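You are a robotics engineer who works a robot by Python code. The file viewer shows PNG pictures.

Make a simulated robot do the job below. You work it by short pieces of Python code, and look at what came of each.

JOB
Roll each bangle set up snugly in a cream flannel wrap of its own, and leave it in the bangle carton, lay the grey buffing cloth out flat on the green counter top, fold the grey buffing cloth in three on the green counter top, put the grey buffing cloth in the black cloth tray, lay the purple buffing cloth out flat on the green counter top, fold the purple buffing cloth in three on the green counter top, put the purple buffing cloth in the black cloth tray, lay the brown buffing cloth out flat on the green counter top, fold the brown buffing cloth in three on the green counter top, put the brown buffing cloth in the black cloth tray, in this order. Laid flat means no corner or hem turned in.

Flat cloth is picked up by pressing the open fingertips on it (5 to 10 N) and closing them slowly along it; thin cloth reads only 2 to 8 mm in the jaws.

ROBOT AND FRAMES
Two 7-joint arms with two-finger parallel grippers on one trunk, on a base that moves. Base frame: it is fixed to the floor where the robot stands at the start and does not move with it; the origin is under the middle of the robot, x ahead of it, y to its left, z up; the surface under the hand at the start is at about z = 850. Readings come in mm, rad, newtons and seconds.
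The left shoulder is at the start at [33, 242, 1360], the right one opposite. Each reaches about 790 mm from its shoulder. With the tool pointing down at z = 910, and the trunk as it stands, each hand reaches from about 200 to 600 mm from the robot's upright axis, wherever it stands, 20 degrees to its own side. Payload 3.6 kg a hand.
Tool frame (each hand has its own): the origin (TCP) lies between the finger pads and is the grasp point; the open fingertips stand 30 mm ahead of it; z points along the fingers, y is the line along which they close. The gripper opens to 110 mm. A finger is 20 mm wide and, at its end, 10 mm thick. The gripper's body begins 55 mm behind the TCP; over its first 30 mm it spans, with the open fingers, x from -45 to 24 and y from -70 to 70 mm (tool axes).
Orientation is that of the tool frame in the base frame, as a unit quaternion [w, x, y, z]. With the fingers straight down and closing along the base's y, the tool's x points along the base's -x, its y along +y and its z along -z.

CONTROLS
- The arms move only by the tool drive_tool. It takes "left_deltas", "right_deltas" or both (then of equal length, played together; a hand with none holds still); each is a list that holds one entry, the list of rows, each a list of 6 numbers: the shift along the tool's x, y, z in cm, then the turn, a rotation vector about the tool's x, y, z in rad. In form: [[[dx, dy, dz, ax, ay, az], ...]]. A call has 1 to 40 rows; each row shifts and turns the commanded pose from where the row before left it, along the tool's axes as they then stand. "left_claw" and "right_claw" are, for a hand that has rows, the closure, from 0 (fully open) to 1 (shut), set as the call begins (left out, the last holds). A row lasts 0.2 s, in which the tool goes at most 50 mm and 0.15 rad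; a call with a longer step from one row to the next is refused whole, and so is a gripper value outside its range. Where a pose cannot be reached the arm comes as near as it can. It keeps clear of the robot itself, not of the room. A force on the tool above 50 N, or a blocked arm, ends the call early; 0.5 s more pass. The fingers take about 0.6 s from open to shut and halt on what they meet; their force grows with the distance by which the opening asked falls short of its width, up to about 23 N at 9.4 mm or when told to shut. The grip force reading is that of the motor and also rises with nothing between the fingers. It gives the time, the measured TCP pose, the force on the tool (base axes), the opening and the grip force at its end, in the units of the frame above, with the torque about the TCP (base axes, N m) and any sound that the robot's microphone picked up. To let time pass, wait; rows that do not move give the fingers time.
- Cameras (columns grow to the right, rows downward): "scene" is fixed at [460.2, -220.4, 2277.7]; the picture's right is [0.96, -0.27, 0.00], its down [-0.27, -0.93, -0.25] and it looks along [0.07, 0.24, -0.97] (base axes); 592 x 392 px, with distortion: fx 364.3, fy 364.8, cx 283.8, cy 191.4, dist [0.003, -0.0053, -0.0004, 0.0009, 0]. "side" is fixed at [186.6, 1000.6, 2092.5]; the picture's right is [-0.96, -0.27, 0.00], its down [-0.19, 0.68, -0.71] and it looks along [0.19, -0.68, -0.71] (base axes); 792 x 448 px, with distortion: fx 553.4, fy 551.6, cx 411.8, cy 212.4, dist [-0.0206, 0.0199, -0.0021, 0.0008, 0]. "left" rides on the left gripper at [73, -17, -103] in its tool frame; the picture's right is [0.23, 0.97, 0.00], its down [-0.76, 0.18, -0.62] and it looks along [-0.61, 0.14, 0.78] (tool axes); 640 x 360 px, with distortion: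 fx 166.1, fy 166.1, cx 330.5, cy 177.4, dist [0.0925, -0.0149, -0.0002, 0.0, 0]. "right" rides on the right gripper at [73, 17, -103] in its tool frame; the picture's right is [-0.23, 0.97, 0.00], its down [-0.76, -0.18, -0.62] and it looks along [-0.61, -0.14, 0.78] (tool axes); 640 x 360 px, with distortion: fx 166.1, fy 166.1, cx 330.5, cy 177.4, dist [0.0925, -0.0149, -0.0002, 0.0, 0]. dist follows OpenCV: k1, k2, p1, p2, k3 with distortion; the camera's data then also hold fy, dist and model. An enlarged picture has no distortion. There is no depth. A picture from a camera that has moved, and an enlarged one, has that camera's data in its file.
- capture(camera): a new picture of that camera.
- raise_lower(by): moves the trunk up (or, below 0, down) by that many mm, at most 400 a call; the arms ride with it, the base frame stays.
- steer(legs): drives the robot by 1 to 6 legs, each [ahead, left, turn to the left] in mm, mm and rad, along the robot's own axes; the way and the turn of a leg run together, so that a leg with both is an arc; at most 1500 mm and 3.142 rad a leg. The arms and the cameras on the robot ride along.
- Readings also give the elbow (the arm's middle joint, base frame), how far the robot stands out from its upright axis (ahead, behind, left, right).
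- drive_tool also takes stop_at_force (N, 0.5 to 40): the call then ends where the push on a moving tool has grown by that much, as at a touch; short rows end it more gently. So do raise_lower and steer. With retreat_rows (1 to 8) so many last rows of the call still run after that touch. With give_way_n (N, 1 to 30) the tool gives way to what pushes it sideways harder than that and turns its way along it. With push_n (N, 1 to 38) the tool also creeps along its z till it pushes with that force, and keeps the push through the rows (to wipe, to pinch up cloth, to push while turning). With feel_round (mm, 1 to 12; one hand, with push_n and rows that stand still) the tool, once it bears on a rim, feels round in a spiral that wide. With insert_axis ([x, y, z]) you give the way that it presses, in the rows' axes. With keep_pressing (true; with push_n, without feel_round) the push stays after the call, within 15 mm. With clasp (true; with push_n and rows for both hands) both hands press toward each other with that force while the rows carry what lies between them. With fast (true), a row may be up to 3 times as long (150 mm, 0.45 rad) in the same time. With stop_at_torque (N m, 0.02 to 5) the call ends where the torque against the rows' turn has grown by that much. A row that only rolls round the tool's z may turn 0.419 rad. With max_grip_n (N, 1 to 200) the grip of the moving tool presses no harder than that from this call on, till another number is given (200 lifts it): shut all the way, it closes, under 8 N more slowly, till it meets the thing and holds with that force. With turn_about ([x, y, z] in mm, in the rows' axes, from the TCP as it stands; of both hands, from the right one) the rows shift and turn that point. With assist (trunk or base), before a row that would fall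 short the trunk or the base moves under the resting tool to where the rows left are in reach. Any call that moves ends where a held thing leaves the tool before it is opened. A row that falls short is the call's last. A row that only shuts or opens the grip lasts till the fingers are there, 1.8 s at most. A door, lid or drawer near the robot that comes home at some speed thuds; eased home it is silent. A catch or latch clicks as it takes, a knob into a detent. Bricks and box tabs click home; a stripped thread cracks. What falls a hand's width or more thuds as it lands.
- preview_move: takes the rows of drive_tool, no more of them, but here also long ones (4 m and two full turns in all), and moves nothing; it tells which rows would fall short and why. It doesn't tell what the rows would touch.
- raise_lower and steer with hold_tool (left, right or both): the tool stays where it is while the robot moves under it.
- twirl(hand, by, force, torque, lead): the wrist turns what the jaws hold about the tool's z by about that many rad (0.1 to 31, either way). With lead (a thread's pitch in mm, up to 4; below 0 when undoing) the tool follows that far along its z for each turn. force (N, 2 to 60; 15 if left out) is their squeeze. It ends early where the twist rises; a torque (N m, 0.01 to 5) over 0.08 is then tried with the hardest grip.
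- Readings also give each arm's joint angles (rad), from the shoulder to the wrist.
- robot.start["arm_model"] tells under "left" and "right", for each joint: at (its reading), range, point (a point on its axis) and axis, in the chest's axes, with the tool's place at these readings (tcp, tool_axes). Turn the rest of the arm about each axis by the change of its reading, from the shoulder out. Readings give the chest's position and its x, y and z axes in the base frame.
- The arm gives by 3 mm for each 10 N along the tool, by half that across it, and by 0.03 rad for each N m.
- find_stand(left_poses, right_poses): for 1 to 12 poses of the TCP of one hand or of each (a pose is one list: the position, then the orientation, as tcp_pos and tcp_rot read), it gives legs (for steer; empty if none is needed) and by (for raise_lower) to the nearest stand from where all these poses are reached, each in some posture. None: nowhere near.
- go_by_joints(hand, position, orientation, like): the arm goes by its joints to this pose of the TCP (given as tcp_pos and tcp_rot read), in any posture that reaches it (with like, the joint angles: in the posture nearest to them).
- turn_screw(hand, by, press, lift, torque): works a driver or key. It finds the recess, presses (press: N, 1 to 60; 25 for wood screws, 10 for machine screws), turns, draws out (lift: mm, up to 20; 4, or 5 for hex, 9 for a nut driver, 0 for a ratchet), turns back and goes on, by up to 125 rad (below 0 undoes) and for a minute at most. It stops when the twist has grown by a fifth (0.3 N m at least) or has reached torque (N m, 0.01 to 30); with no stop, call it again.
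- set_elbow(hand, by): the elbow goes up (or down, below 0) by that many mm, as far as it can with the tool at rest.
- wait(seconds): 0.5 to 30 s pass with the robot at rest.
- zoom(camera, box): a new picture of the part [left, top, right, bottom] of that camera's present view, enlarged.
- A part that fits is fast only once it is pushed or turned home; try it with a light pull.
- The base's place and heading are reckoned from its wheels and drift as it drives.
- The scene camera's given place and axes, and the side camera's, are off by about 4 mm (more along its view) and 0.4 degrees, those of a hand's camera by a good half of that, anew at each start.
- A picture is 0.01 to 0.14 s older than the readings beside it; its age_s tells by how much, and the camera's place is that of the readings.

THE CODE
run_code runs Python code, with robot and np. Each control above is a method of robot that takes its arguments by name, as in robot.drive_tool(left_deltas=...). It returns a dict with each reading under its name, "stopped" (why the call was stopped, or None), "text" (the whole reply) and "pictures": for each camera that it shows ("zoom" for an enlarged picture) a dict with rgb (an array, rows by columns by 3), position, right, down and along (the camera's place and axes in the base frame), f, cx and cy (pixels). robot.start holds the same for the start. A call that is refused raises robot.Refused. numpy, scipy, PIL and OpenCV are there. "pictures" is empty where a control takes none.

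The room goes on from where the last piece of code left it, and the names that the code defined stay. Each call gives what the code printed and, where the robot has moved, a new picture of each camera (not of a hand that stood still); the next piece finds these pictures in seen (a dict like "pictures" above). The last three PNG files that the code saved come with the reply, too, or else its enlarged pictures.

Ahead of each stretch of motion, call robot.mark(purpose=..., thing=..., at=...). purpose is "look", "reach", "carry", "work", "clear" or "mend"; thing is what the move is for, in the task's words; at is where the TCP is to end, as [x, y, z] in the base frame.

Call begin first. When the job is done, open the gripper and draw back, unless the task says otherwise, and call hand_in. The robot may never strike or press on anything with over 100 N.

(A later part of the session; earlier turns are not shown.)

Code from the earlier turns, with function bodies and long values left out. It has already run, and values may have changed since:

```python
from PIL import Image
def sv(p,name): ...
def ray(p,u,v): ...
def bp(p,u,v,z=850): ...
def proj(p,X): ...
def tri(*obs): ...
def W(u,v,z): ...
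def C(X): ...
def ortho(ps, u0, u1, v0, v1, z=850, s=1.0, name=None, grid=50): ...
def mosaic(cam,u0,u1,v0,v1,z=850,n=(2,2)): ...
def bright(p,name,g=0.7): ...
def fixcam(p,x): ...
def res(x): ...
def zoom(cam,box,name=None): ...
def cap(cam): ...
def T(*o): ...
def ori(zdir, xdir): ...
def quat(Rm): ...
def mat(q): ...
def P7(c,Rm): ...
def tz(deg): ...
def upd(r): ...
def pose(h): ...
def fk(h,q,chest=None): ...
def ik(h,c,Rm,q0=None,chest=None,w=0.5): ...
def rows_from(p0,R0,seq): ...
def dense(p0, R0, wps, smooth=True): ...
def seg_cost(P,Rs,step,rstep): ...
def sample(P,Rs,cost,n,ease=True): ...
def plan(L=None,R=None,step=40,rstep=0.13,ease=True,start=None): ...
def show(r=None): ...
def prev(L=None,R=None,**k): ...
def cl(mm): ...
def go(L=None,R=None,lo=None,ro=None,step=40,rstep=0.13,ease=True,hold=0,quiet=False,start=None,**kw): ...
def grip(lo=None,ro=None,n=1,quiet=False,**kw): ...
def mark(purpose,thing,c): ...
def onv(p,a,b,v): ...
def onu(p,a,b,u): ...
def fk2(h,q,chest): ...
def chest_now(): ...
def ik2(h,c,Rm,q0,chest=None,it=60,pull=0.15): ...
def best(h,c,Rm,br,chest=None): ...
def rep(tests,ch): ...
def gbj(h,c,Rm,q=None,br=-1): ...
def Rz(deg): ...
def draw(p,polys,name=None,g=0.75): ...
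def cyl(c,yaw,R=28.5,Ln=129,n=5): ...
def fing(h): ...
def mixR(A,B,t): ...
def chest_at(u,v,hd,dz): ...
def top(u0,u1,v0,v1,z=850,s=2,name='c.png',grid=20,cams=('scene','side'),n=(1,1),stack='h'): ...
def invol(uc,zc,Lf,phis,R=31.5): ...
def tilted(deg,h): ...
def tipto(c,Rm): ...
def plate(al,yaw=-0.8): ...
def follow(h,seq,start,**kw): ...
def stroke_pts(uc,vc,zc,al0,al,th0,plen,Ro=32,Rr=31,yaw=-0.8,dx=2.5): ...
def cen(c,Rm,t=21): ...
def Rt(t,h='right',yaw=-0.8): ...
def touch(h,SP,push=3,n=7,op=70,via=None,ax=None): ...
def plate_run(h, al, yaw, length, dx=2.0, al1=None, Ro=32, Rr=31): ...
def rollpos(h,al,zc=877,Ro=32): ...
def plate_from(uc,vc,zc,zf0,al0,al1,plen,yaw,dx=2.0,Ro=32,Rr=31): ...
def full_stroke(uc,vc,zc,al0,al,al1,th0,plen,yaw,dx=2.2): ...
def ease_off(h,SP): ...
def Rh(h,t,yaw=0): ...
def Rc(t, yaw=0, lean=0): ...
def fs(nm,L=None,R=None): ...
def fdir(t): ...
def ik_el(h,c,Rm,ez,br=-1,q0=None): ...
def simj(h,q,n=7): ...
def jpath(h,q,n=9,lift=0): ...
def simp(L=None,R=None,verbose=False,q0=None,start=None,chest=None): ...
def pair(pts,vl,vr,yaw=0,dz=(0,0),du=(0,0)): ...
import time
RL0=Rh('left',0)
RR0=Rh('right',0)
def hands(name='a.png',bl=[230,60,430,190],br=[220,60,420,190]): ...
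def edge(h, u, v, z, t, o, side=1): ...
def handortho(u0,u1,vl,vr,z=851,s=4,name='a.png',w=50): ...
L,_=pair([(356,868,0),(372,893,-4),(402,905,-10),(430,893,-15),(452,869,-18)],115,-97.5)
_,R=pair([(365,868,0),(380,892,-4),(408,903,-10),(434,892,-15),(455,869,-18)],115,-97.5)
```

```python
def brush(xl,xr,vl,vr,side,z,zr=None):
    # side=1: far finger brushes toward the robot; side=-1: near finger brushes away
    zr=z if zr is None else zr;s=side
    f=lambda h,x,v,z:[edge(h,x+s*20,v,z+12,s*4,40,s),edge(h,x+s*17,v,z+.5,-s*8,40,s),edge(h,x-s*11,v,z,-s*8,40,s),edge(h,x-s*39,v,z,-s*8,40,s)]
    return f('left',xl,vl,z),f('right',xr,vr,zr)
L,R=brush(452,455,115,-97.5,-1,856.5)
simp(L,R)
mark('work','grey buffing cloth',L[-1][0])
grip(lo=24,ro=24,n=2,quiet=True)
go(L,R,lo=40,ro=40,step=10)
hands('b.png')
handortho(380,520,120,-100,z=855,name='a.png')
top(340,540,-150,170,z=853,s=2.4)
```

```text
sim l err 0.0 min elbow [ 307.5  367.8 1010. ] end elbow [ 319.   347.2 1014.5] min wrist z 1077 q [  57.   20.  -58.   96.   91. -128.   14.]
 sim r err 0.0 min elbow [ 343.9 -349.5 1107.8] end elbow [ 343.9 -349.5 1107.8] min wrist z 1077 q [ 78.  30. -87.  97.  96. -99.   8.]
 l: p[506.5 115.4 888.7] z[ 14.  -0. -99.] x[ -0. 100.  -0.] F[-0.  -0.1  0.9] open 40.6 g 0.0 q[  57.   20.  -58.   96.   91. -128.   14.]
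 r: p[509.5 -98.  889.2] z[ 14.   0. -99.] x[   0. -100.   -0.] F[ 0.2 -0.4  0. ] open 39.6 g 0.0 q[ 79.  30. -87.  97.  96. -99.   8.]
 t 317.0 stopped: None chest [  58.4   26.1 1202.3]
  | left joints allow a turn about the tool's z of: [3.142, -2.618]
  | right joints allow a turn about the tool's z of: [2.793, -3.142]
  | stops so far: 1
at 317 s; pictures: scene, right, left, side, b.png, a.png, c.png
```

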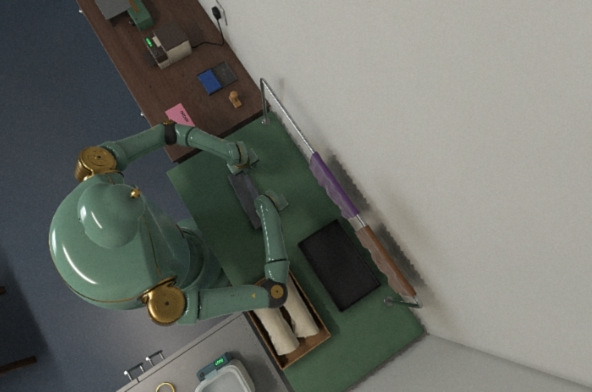

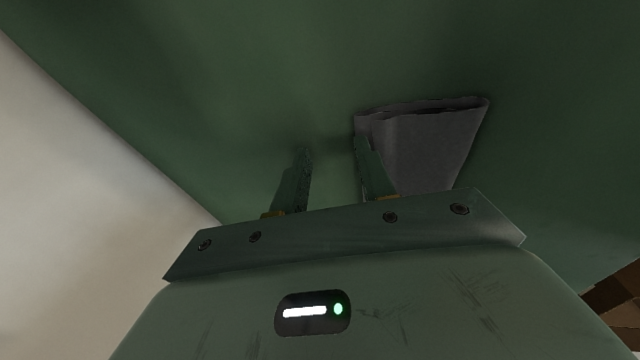

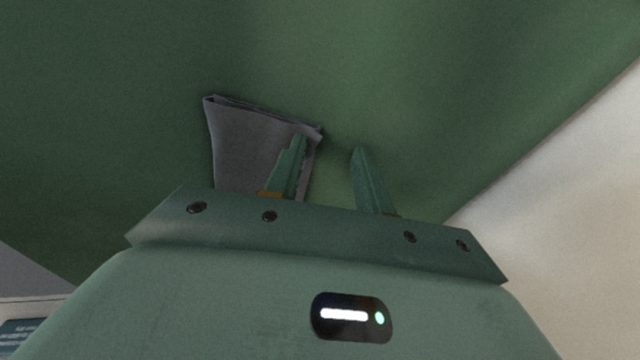

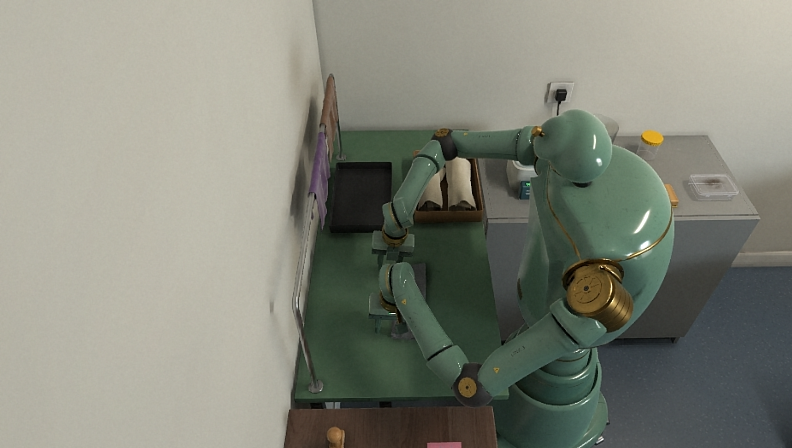

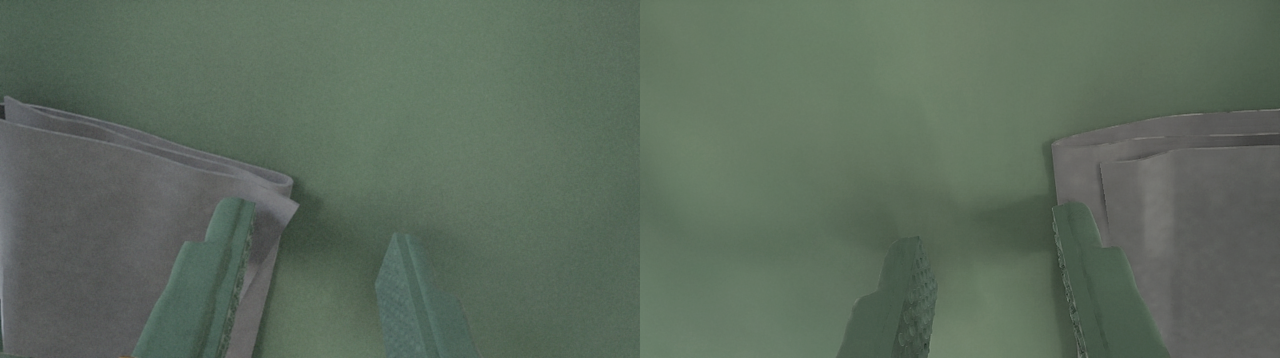

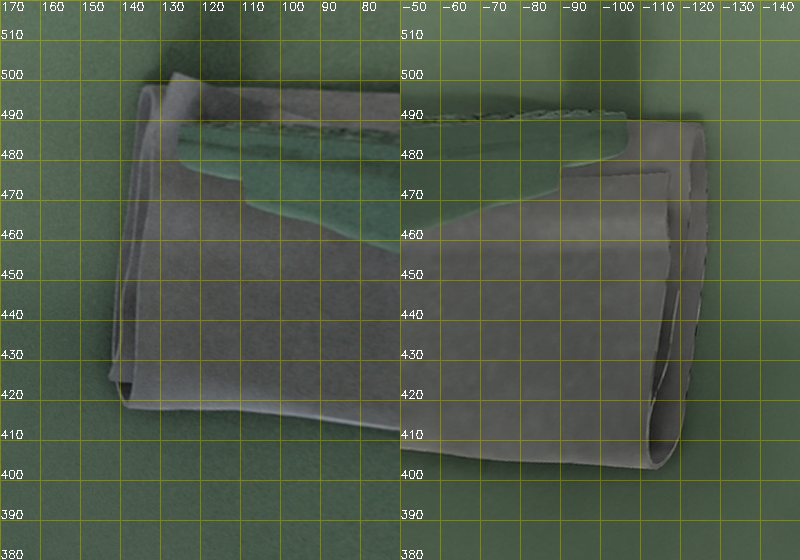

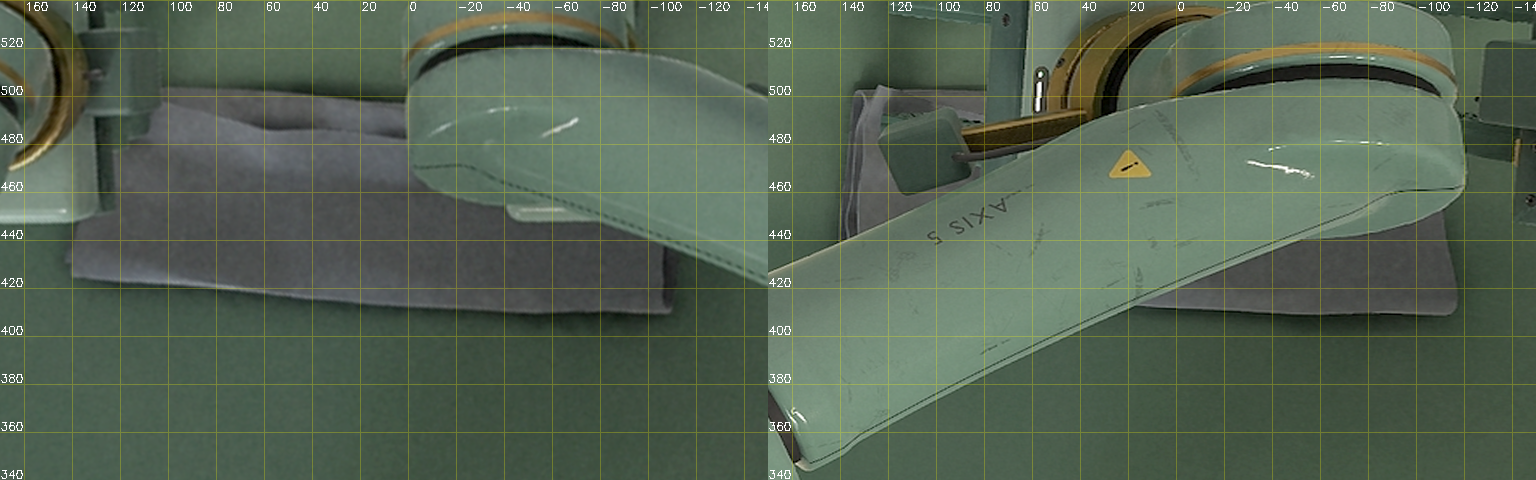

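```python
top(480,740,-580,-200,z=883,s=2.2,name='c.png')
print(np.round(C(Rc(0)[:,0])),np.round(C(Rc(0,0,15)[:,2]),2))
Rr=[((495,-97,935),Rz(25)@RR0),((450,-91,935),Rc(0)),((444,-91,882),Rc(0)),((455,-100,950),Rc(0)),((520,-170,1010),Rc(0)),((558,-300,1010),Rc(0)),((558,-420,960),Rc(0,0,5)),((558,-492,890),Rc(0,0,10))]
simp(None,Rr,verbose=True)
```

```text
[1. 0. 0.] [-0.  -0.3 -1. ]
   r [506.3 -97.8 899.2] [  80.   31.  -86.   97.  100. -101.    2.] 0 el [ 345.1 -351.  1113.8]
   r [503.2 -97.6 909.3] [  81.   31.  -86.   97.  103. -103.   -3.] 0 el [ 346.8 -351.  1119.6]
   r [500.  -97.4 919.3] [  82.   30.  -86.   97.  107. -105.   -7.] 0 el [ 348.8 -350.5 1125.4]
   r [496.8 -97.1 929.3] [  83.   30.  -85.   97.  111. -107.  -12.] 0 el [ 350.8 -349.4 1131.2]
   r [493.3 -96.8 935. ] [  84.   30.  -85.   97.  113. -109.  -16.] 0 el [ 351.6 -349.1 1133.7]
   r [489.3 -96.2 935. ] [  83.   30.  -84.   98.  113. -109.  -21.] 0 el [ 350.5 -350.3 1131.5]
   r [485.4 -95.7 935. ] [  83.   31.  -84.   99.  113. -110.  -26.] 0 el [ 349.4 -351.3 1129.3]
   r [481.4 -95.2 935. ] [  82.   31.  -83.  100.  113. -111.  -30.] 0 el [ 348.3 -352.3 1127.1]
   r [477.4 -94.7 935. ] [  82.   31.  -83.  101.  113. -111.  -35.] 0 el [ 347.2 -353.3 1124.9]
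   r [473.5 -94.1 935. ] [  81.   31.  -82.  102.  113. -112.  -40.] 0 el [ 346.1 -354.2 1122.6]
   r [469.5 -93.6 935. ] [  80.   31.  -82.  103.  113. -113.  -45.] 0 el [ 345.1 -355.  1120.4]
   r [465.5 -93.1 935. ] [  80.   31.  -81.  104.  113. -114.  -49.] 0 el [ 344.  -355.8 1118.1]
   r [461.6 -92.5 935. ] [  79.   32.  -81.  105.  113. -114.  -54.] 0 el [ 342.9 -356.5 1115.8]
   r [457.6 -92.  935. ] [  79.   32.  -80.  106.  113. -115.  -59.] 0 el [ 341.8 -357.1 1113.5]
   r [453.7 -91.5 935. ] [  78.   32.  -80.  107.  113. -116.  -64.] 0 el [ 340.7 -357.7 1111.1]
   r [449.8 -91.  933. ] [  77.   32.  -79.  108.  112. -116.  -68.] 0 el [ 339.3 -358.2 1107.6]
   r [447.  -91.  908.2] [  74.   32.  -79.  107.  108. -114.  -70.] 0 el [ 333.3 -357.2 1090.9]
   r [444.2 -91.  883.4] [  70.   31.  -79.  106.  103. -112.  -72.] 0 el [ 326.8 -355.7 1074.8]
   r [447.7 -94.1 905.1] [  73.   32.  -79.  107.  107. -114.  -71.] 0 el [ 331.3 -359.1 1088.6]
   r [451.7 -97.3 929.5] [  76.   33.  -79.  108.  112. -116.  -69.] 0 el [ 335.9 -362.3 1104.7]
   r [ 457.3 -102.5  952.2] [  80.   33.  -78.  108.  116. -118.  -69.] 0 el [ 339.  -365.9 1120. ]
   r [ 471.7 -118.   965.4] [  81.   35.  -77.  105.  118. -119.  -72.] 0 el [ 337.3 -373.1 1128.7]
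   r [ 486.1 -133.5  978.7] [  83.   36.  -76.  103.  120. -120.  -75.] 0 el [ 335.8 -379.  1137. ]
   r [ 500.5 -149.   992. ] [  84.   37.  -75.  100.  122. -122.  -78.] 0 el [ 334.8 -383.5 1145. ]
   r [ 514.9 -164.5 1005.3] [  86.   38.  -74.   97.  124. -123.  -80.] 0 el [ 334.2 -386.7 1152.8]
   r [ 524.5 -185.5 1010. ] [  86.   39.  -73.   95.  125. -124.  -84.] 0 el [ 329.3 -394.4 1154.8]
   r [ 531.5 -209.5 1010. ] [  85.   42.  -72.   93.  125. -125.  -88.] 0 el [ 322.1 -404.  1153.8]
   r [ 538.5 -233.5 1010. ] [  84.   43.  -70.   91.  124. -125.  -92.] 0 el [ 315.6 -412.  1152.9]
   r [ 545.6 -257.4 1010. ] [  84.   45.  -69.   88.  124. -125.  -96.] 0 el [ 309.8 -418.6 1152.3]
   r [ 552.6 -281.4 1010. ] [  83.   46.  -68.   85.  123. -126. -100.] 0 el [ 305.1 -423.8 1151.8]
   r [ 558.  -305.2 1007.8] [  82.   47.  -66.   82.  122. -126. -104.] 0 el [ 300.7 -428.4 1150.5]
   r [ 558.  -328.2  998.2] [  81.   49.  -65.   81.  120. -125. -108.] 0 el [ 293.6 -434.5 1146. ]
   r [ 558.  -351.3  988.6] [  79.   50.  -64.   79.  117. -124. -112.] 0 el [ 287.2 -439.7 1141.7]
   r [ 558.  -374.3  979. ] [  78.   51.  -63.   77.  115. -122. -116.] 0 el [ 281.4 -443.9 1137.8]
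   r [ 558.  -397.4  969.4] [  76.   52.  -62.   75.  112. -121. -121.] 0 el [ 276.6 -447.2 1134.2]
   r [ 558.  -420.4  959.7] [  75.   53.  -61.   72.  109. -119. -126.] 0 el [ 272.7 -449.6 1130.8]
   r [ 558.  -438.3  942.2] [  73.   53.  -60.   69.  105. -116. -130.] 0 el [ 270.3 -449.5 1124.2]
   r [ 558.  -456.2  924.8] [  71.   52.  -60.   66.  101. -112. -135.] 0 el [ 269.  -448.5 1118. ]
   r [ 558.  -474.1  907.4] [  69.   52.  -60.   62.   98. -109. -139.] 0 el [ 269.  -446.3 1112.1]
   r [ 558. -492.  890.] [  68.   51.  -60.   58.   94. -105. -144.] 0 el [ 270.4 -442.9 1106.4]
 sim r err 0.0 min elbow [ 326.8 -355.7 1074.8] end elbow [ 270.4 -442.9 1106.4] min wrist z 1073 q [  68.   51.  -60.   58.   94. -105. -144.]
at 317 s; pictures: c.png
```

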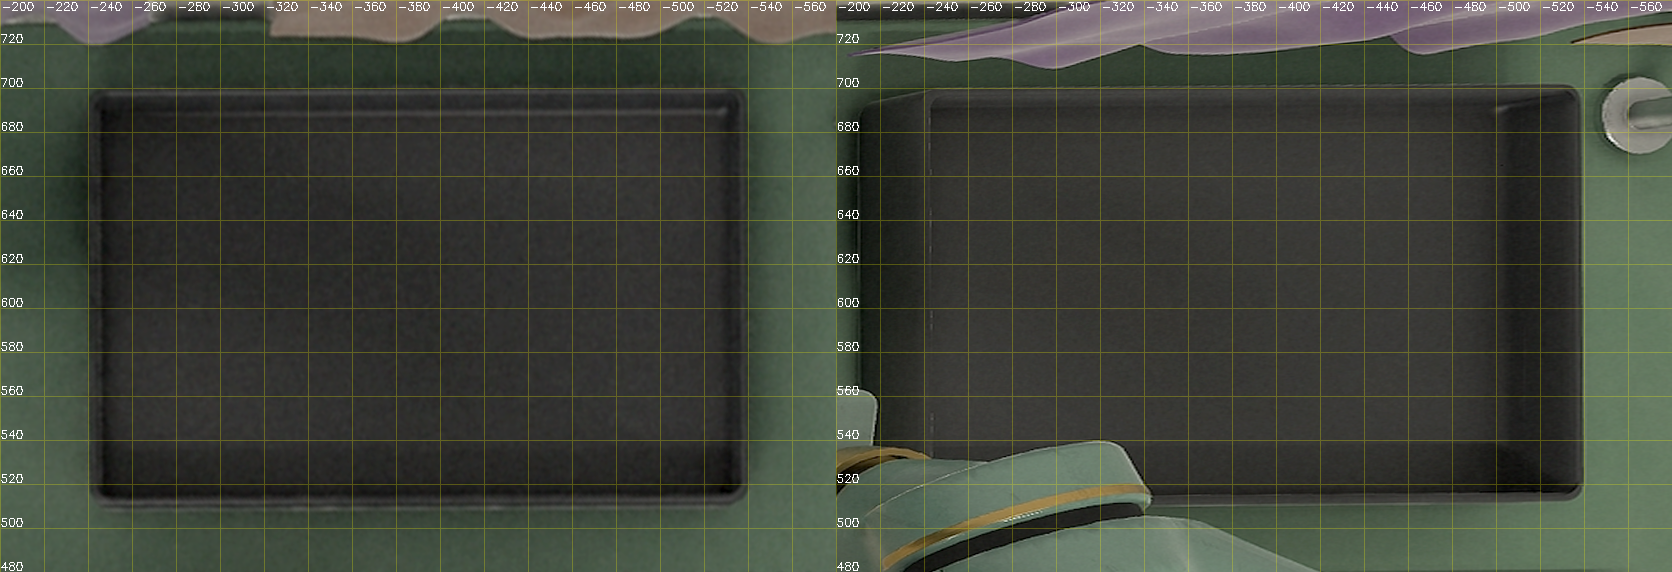

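```python
def Rb(t=0,yaw=0,lean=0): return Rc(t,yaw,lean)@np.diag([-1.,-1,1])
print(np.round(C(Rb()[:,0])),np.round(C((Rz(-45)@RR0)[:,0]),2))
Rr=[((512,-98,905),Rh('right',7)),((490,-95,940),Rz(-35)@RR0),((447,-91,935),Rb())]
Ll=[((509,116,905),Rh('left',7)),((495,125,950),Rh('left',15)),((480,140,1000),Rh('left',30))]
simp(Ll,Rr)
simp(None,Rr+[((444,-91,882),Rb()),((455,-100,950),Rb()),((520,-170,1010),Rb()),((558,-300,1010),Rb()),((558,-420,960),Rb(0,0,5)),((558,-492,890),Rb(0,0,10))])
p=prev(Ll,Rr)
if 'every row' in p['text']:
    mark('reach','folded grey buffing cloth',(444,-91,882))
    go(Ll,Rr,step=25)
    top(340,560,-160,180,z=856,s=2.4)
    a=cap('right');bright(zoom('right',[200,60,520,240]),'b.png')
    ortho([a],380,520,-160,60,z=857,s=4,grid=10,name='a.png')
```

```text
[-1. -0.  0.] [-0.7 -0.7  0. ]
 sim l err 0.0 min elbow [ 326.3  348.8 1024.8] end elbow [ 322.5  399.6 1052.4] min wrist z 1096 q [  63.   30.  -60.  124.   91. -138.   33.]
 sim r err 0.0 min elbow [ 347.7 -349.2 1119.3] end elbow [ 352.9 -360.1 1175.5] min wrist z 1095 q [ 94.  32. -99. 108. 112. -97. 106.]
 sim r err 0.0 min elbow [ 347.7 -349.2 1119.5] end elbow [ 277.3 -449.9 1147.5] min wrist z 1077 q [ 83.  53. -89.  58. 106. -92.  34.]
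n [14, 14] every row is in reach
 l: p[479.4 139.5 999.7] z[ 50.   0. -86.] x[ -0. 100.   0.] F[-0.  -0.1  1. ] open 40.6 g 0.0 q[  64.   30.  -60.  124.   91. -138.   34.]
 r: p[446.7 -90.3 934. ] z[   0.   -0. -100.] x[-100.    0.   -0.] F[ 0.  -0.3  0. ] open 39.6 g 0.0 q[ 93.  32. -99. 109. 112. -97. 107.]
 t 320.3 stopped: None chest [  58.4   26.  1202.5]
  | left joints allow a turn about the tool's z of: [3.665, -2.443]
  | right joints allow a turn about the tool's z of: [1.222, -5.236]
  | stops so far: 1
at 320 s; pictures: scene, right, left, side, c.png, b.png, a.png
```

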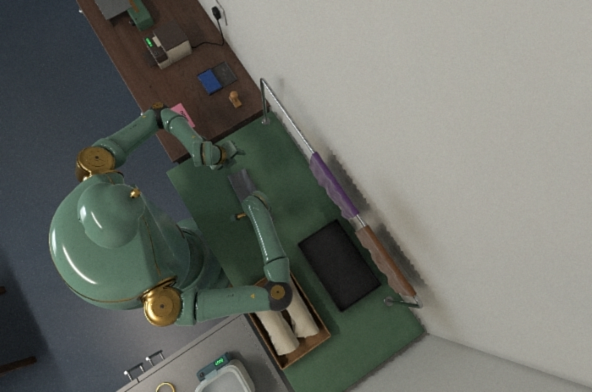

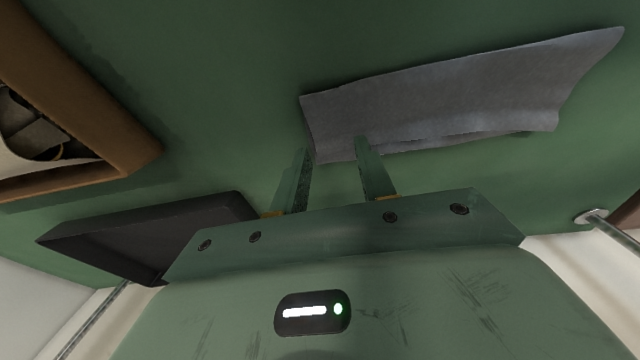

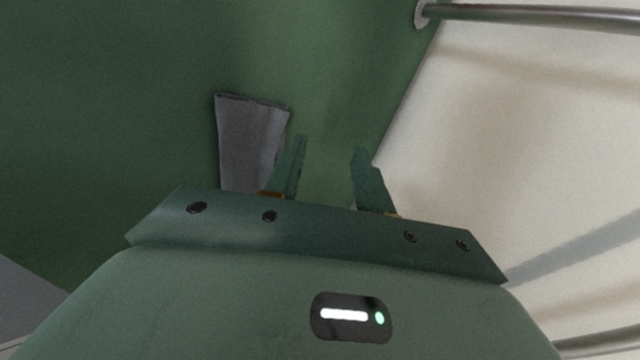

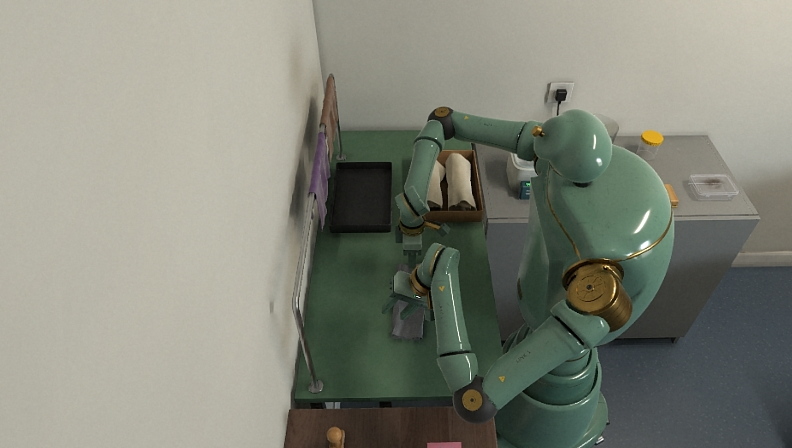

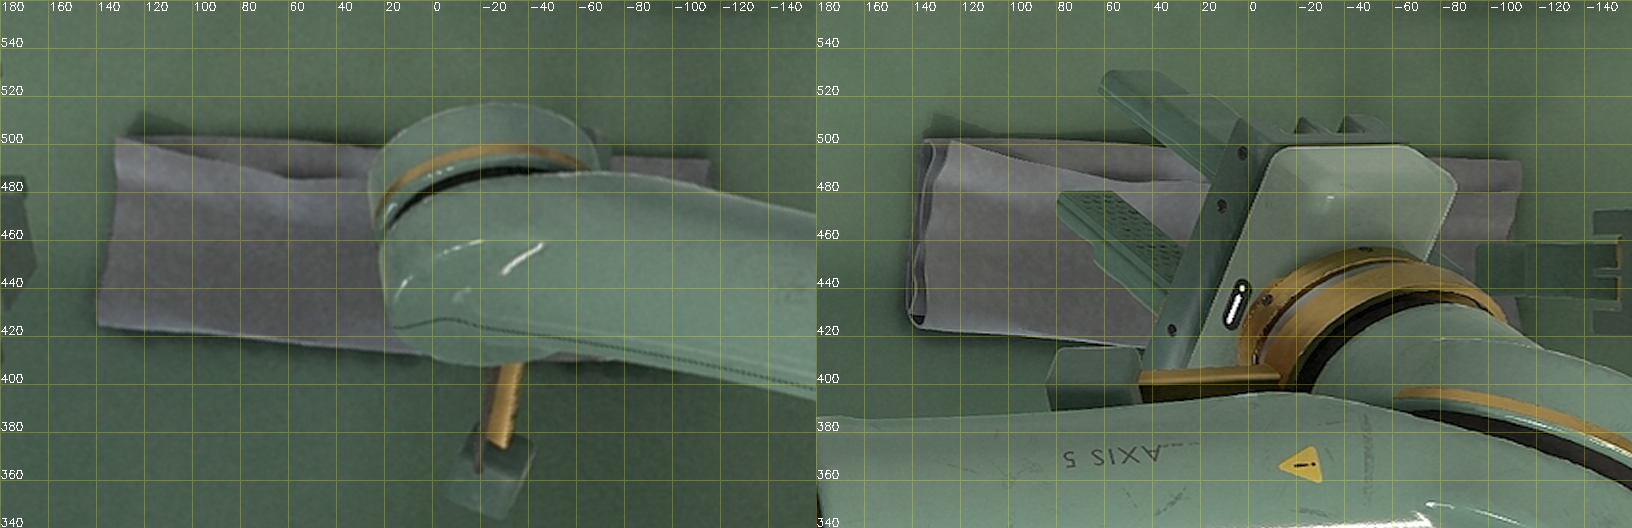

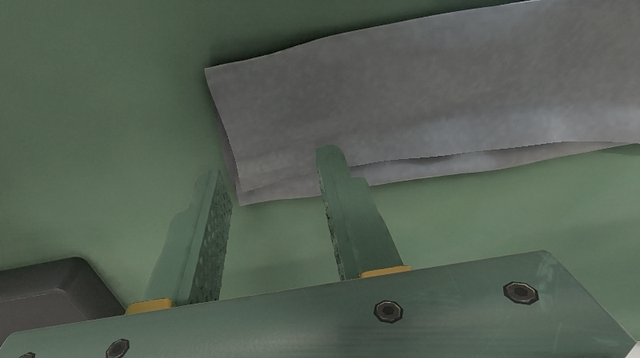

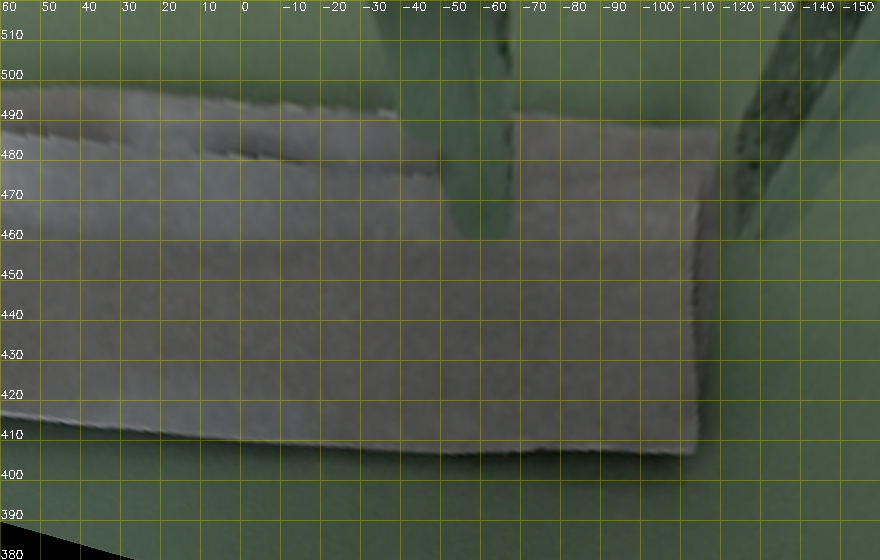

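```python
time.sleep(0.8)
mark('reach','folded grey buffing cloth',(447,-85,882))
go(None,[((447,-85,905),Rb(0,-3)),((447,-85,894),Rb(0,-3))],step=18,quiet=True)
go(None,[((447,-85,885),Rb(0,-3))],step=7,hold=6,push_n=7)
r=grip(ro=0,n=6,push_n=7,max_grip_n=200)
bright(zoom('right',[220,50,480,200]),'a.png')
bright(cap('left'),'b.png')
top(340,560,-160,180,z=856,s=2.4)
```

```text
l: p[ 479.   140.1 1000.4] z[ 50.   0. -86.] x[ -0. 100.   0.] F[0. 0. 1.] open 40.6 g 0.0 q[  64.   30.  -60.  125.   91. -138.   34.]
 r: p[446.8 -85.3 881.2] z[  -0.   -0. -100.] x[-100.    5.    0.] F[ 1.1 -0.3  6.7] open 39.6 g 0.0 q[  87.   30. -101.  105.  104.  -92.  107.]
 t 323.2 stopped: None chest [  58.1   26.2 1202.6]
  | right joints allow a turn about the tool's z of: [1.222, -4.887]
  | stops so far: 1
 l: p[ 478.9  140.  1000.6] z[ 50.   0. -86.] x[ -0. 100.   0.] F[0.  0.  0.9] open 40.6 g 0.0 q[  64.   30.  -60.  125.   91. -138.   34.]
 r: p[446.6 -85.  881.1] z[   0.   -0. -100.] x[-100.    5.   -0.] F[-0.1 -1.8  6.6] open 3.5 g 7.6 q[  87.   30. -101.  105.  104.  -92.  107.]
 t 329.4 stopped: None chest [  57.9   26.  1202.6]
  | right joints allow a turn about the tool's z of: [1.222, -4.887]
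  | stops so far: 1
at 329 s; pictures: scene, right, side, a.png, b.png, c.png
```

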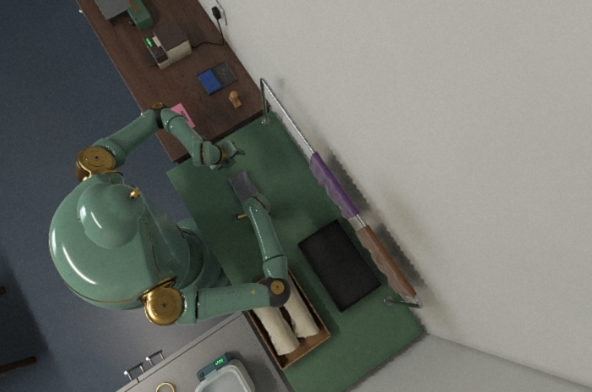

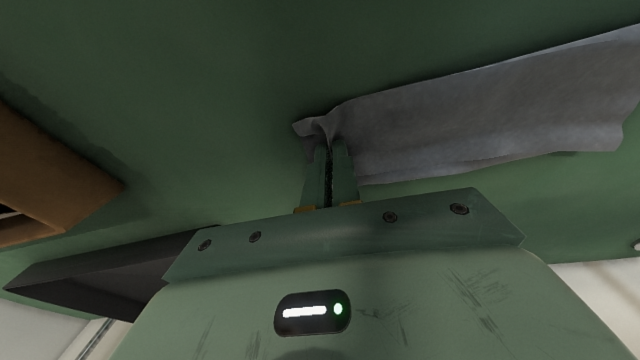

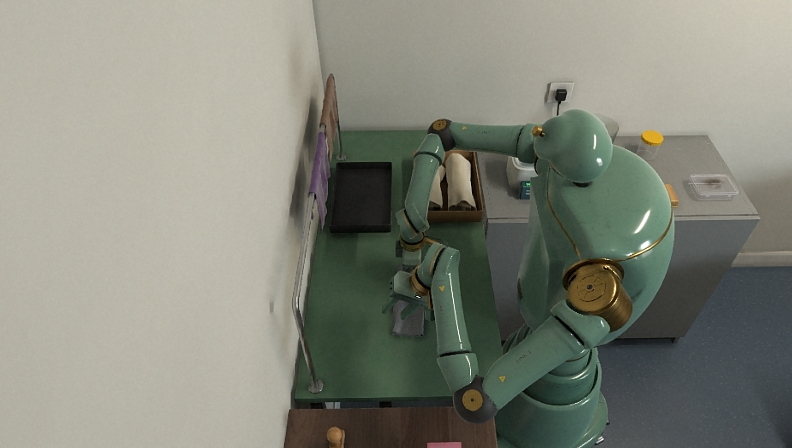

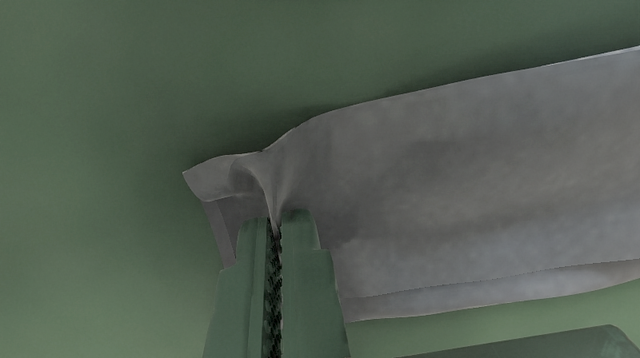

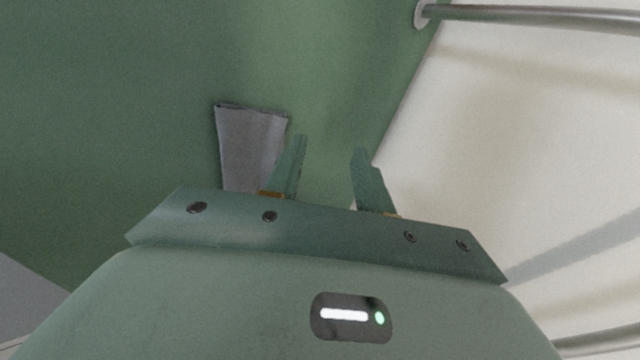

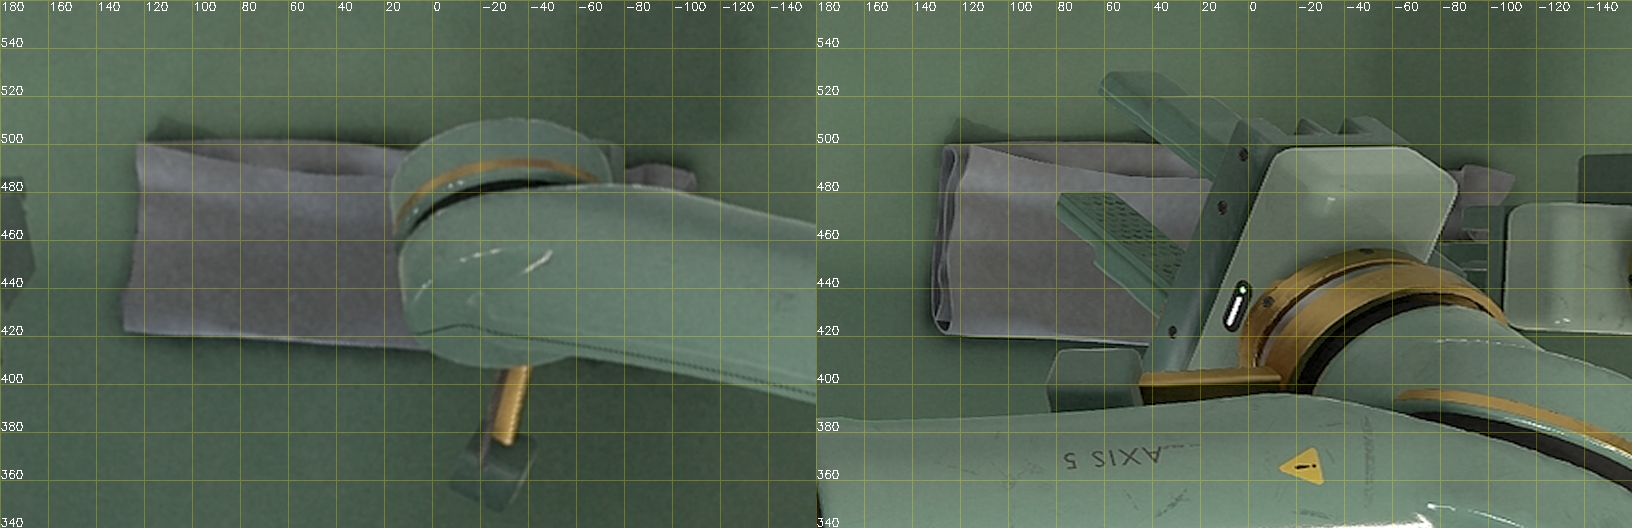

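```python
bright(zoom('right',[275,95,385,165]),'a.png',0.6)
p=cap('side');q=proj(p,[W(447,-85,860)])[0];print(q)
bright(zoom('side',[q[0]-35,q[1]-20,q[0]+35,q[1]+20]),'b.png',0.6)
p=cap('scene');q=proj(p,[W(447,-85,860)])[0];print(q)
bright(zoom('scene',[q[0]-35,q[1]-25,q[0]+35,q[1]+25]),'c.png',0.6)
```

```text
[412.3 270.1]
[260.7 219.4]
at 329 s; pictures: a.png, b.png, c.png
```

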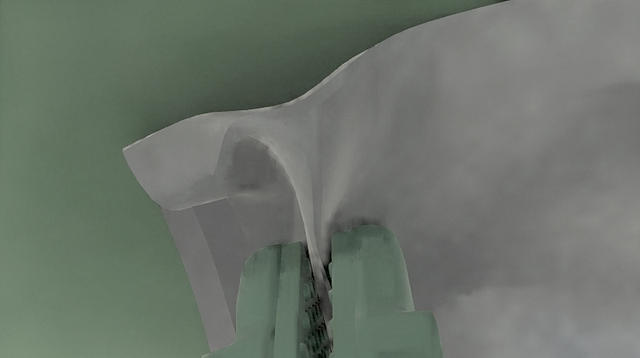

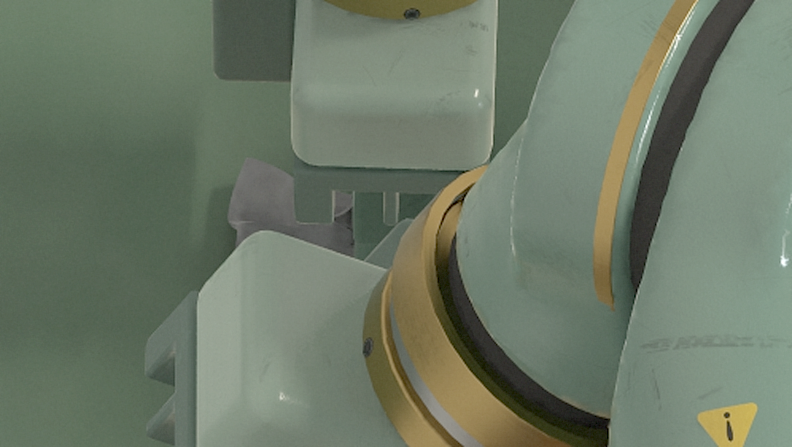

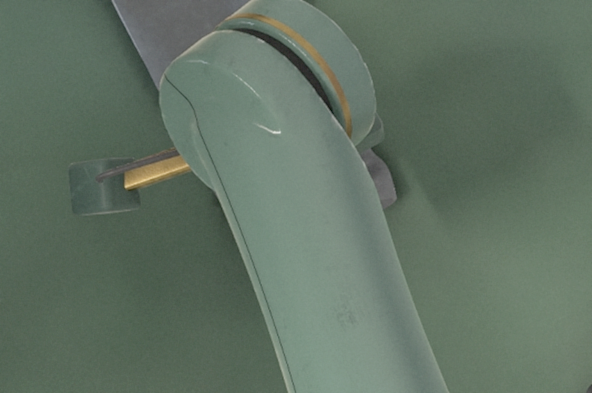

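```python
mark('carry','folded grey buffing cloth',(558,-492,890))
go(None,[((447,-85,900),Rb(0,-3)),((452,-88,935),Rb(0,-3))],step=14)
bright(zoom('right',[220,50,480,200]),'a.png',0.6)
p=cap('side');q=proj(p,[W(447,-85,880)])[0]
bright(zoom('side',[q[0]-60,q[1]-30,q[0]+60,q[1]+75]),'b.png',0.6)
```

```text
l: p[ 479.3  140.  1000.4] z[ 50.   0. -86.] x[ -0. 100.   0.] F[0. 0. 1.] open 40.6 g 0.1 q[  64.   30.  -60.  125.   91. -138.   34.]
 r: p[452.3 -87.8 932.5] z[  -1.    0. -100.] x[-100.    5.    1.] F[ 0.1 -0.3  0. ] open 3.5 g 7.6 q[ 94.  31. -99. 107. 113. -96. 108.]
 t 330.9 stopped: None chest [  58.4   26.1 1202.5]
  | right joints allow a turn about the tool's z of: [1.222, -5.411]
  | stops so far: 1
at 331 s; pictures: scene, right, side, a.png, b.png
```

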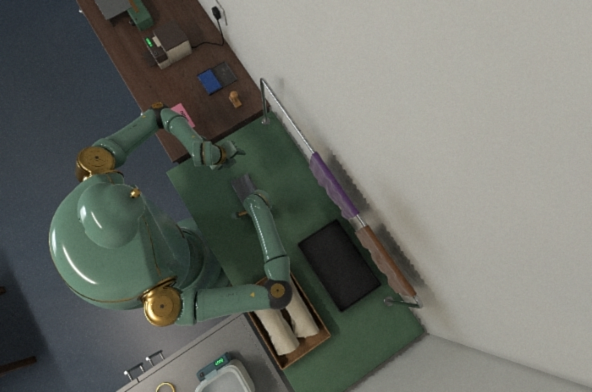

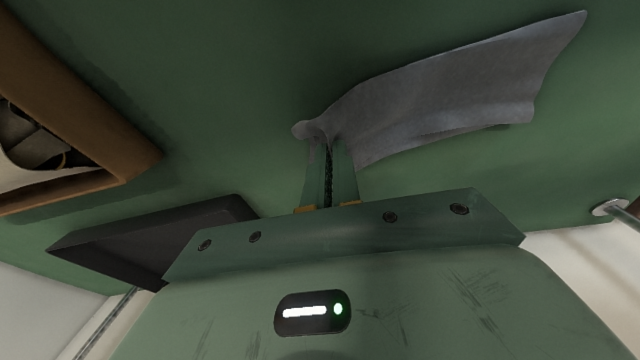

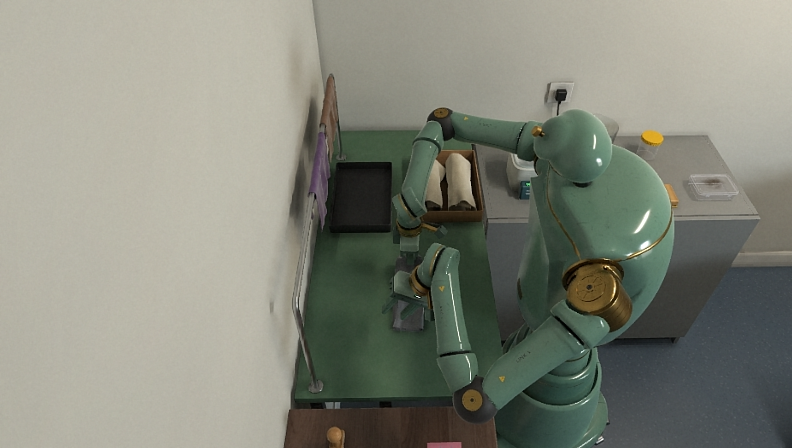

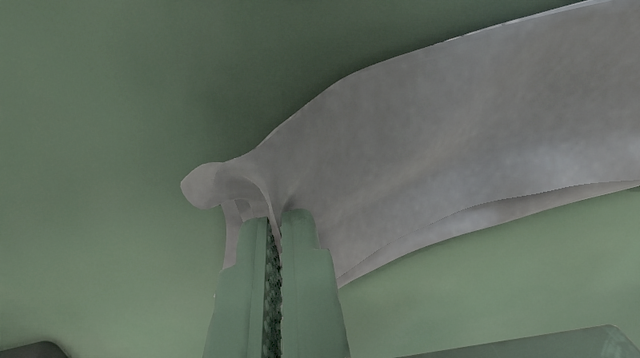

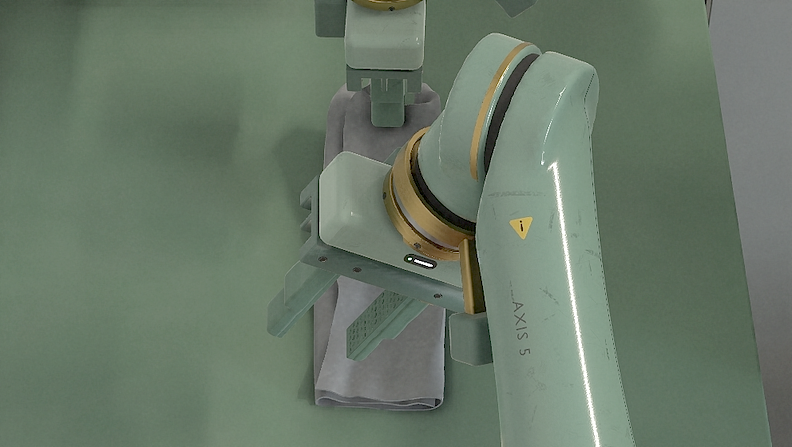

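```python
Rr=[((480,-95,1000),Rb(0,-2)),((540,-130,1060),Rb()),((559,-200,1070),Rb()),((559,-300,1068),Rb()),((559,-375,1040),Rb(0,0,2))]
simp(None,Rr+[((558,-430,985),Rb(0,0,4)),((558,-475,925),Rb(0,0,6)),((558,-494,895),Rb(0,0,6))])
p=prev(None,Rr)
if 'every row' in p['text']:
    go(None,Rr,step=22)
    top(480,740,-580,-160,z=860,s=2.0,name='c.png')
    bright(cap('right'),'a.png',0.6)
    bright(zoom('side',[310,140,450,260]),'b.png',0.6)
```

```text
sim r err 0.0 min elbow [ 276.4 -450.6 1146.9] end elbow [ 276.4 -450.6 1146.9] min wrist z 1084 q [ 82.  53. -87.  55. 109. -93.  30.]
n [12] every row is in reach
 l: p[ 479.3  140.  1000.4] z[ 50.   0. -86.] x[ -0. 100.   0.] F[-0.  -0.1  1.1] open 40.6 g 0.0 q[  64.   30.  -60.  125.   91. -138.   34.]
 r: p[ 559.2 -375.4 1039.8] z[   1.   -4. -100.] x[-100.   -0.   -1.] F[ 0.4 -0.2  0. ] open 3.5 g 7.8 q[ 101.   54.  -90.   77.  127. -115.   60.]
 t 335.6 stopped: None chest [  58.3   26.  1202.5]
  | right joints allow a turn about the tool's z of: [2.094, -4.538]
  | stops so far: 1
at 336 s; pictures: scene, right, side, c.png, a.png, b.png
```

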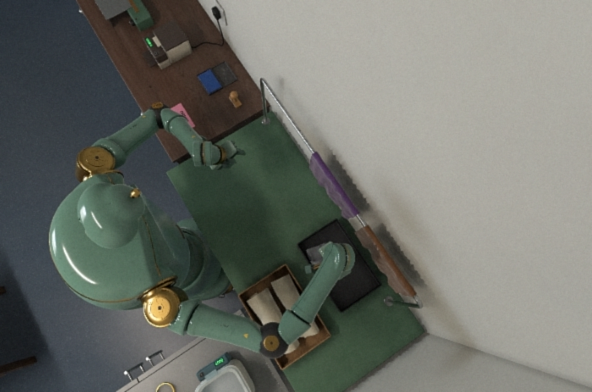

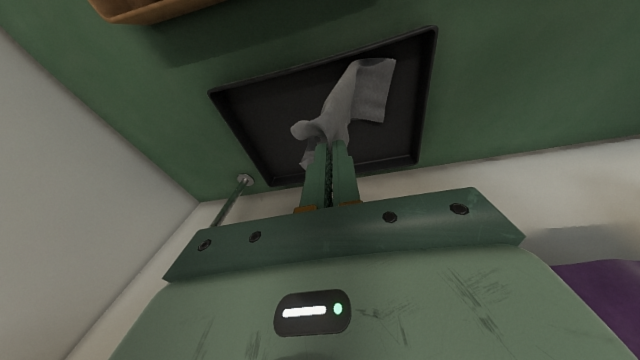

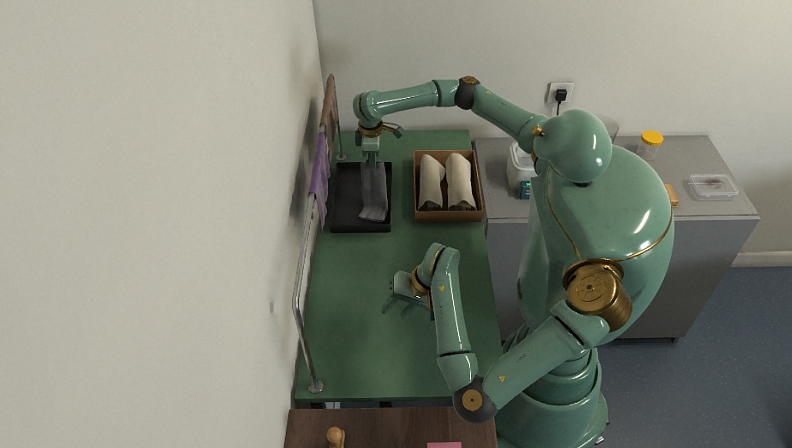

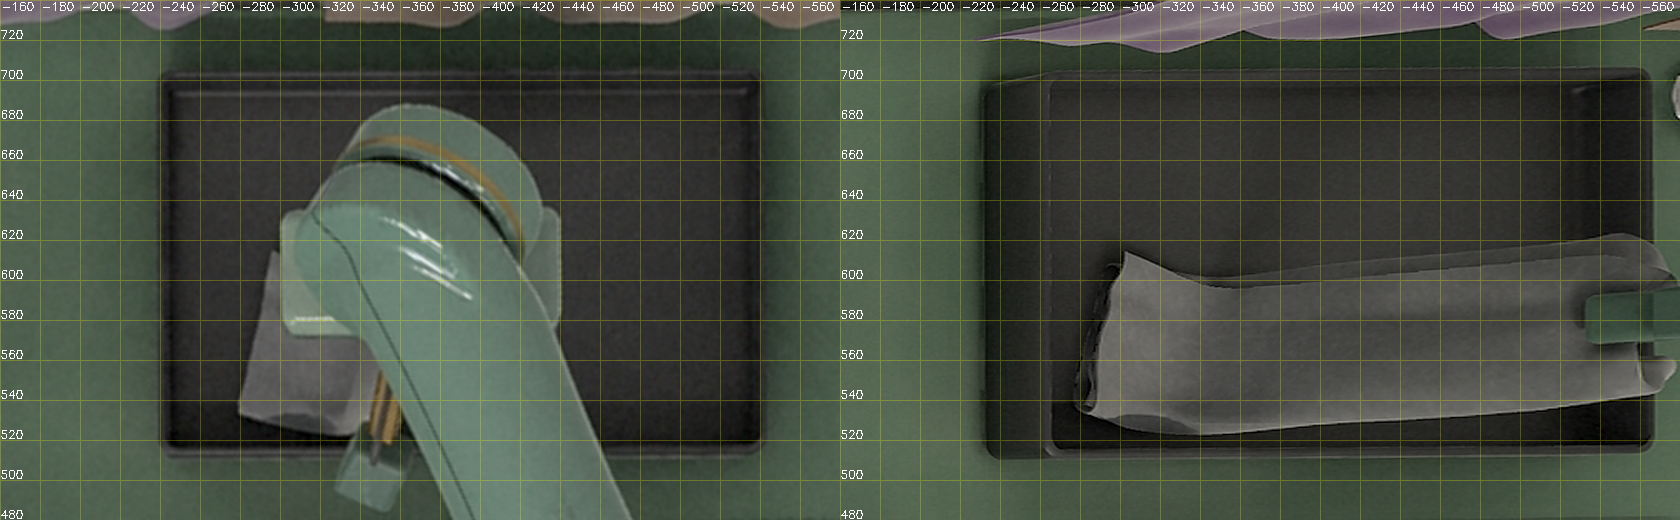

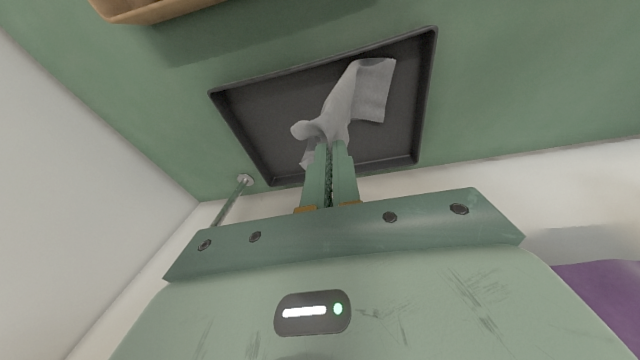

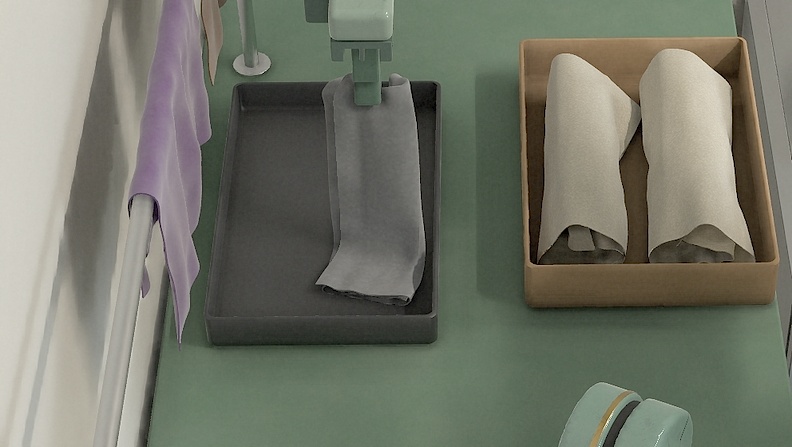

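```python
a=cap('right');zz=zoom('right',[195,10,455,195])
o1=ortho([a,zz],490,720,-560,-220,z=883,s=2.4,grid=20);o2=ortho([a,zz],490,720,-560,-220,z=856,s=2.4,grid=20)
Image.fromarray(np.hstack([o1,o2])).save('a.png')
```

```text
at 336 s; pictures: a.png
```

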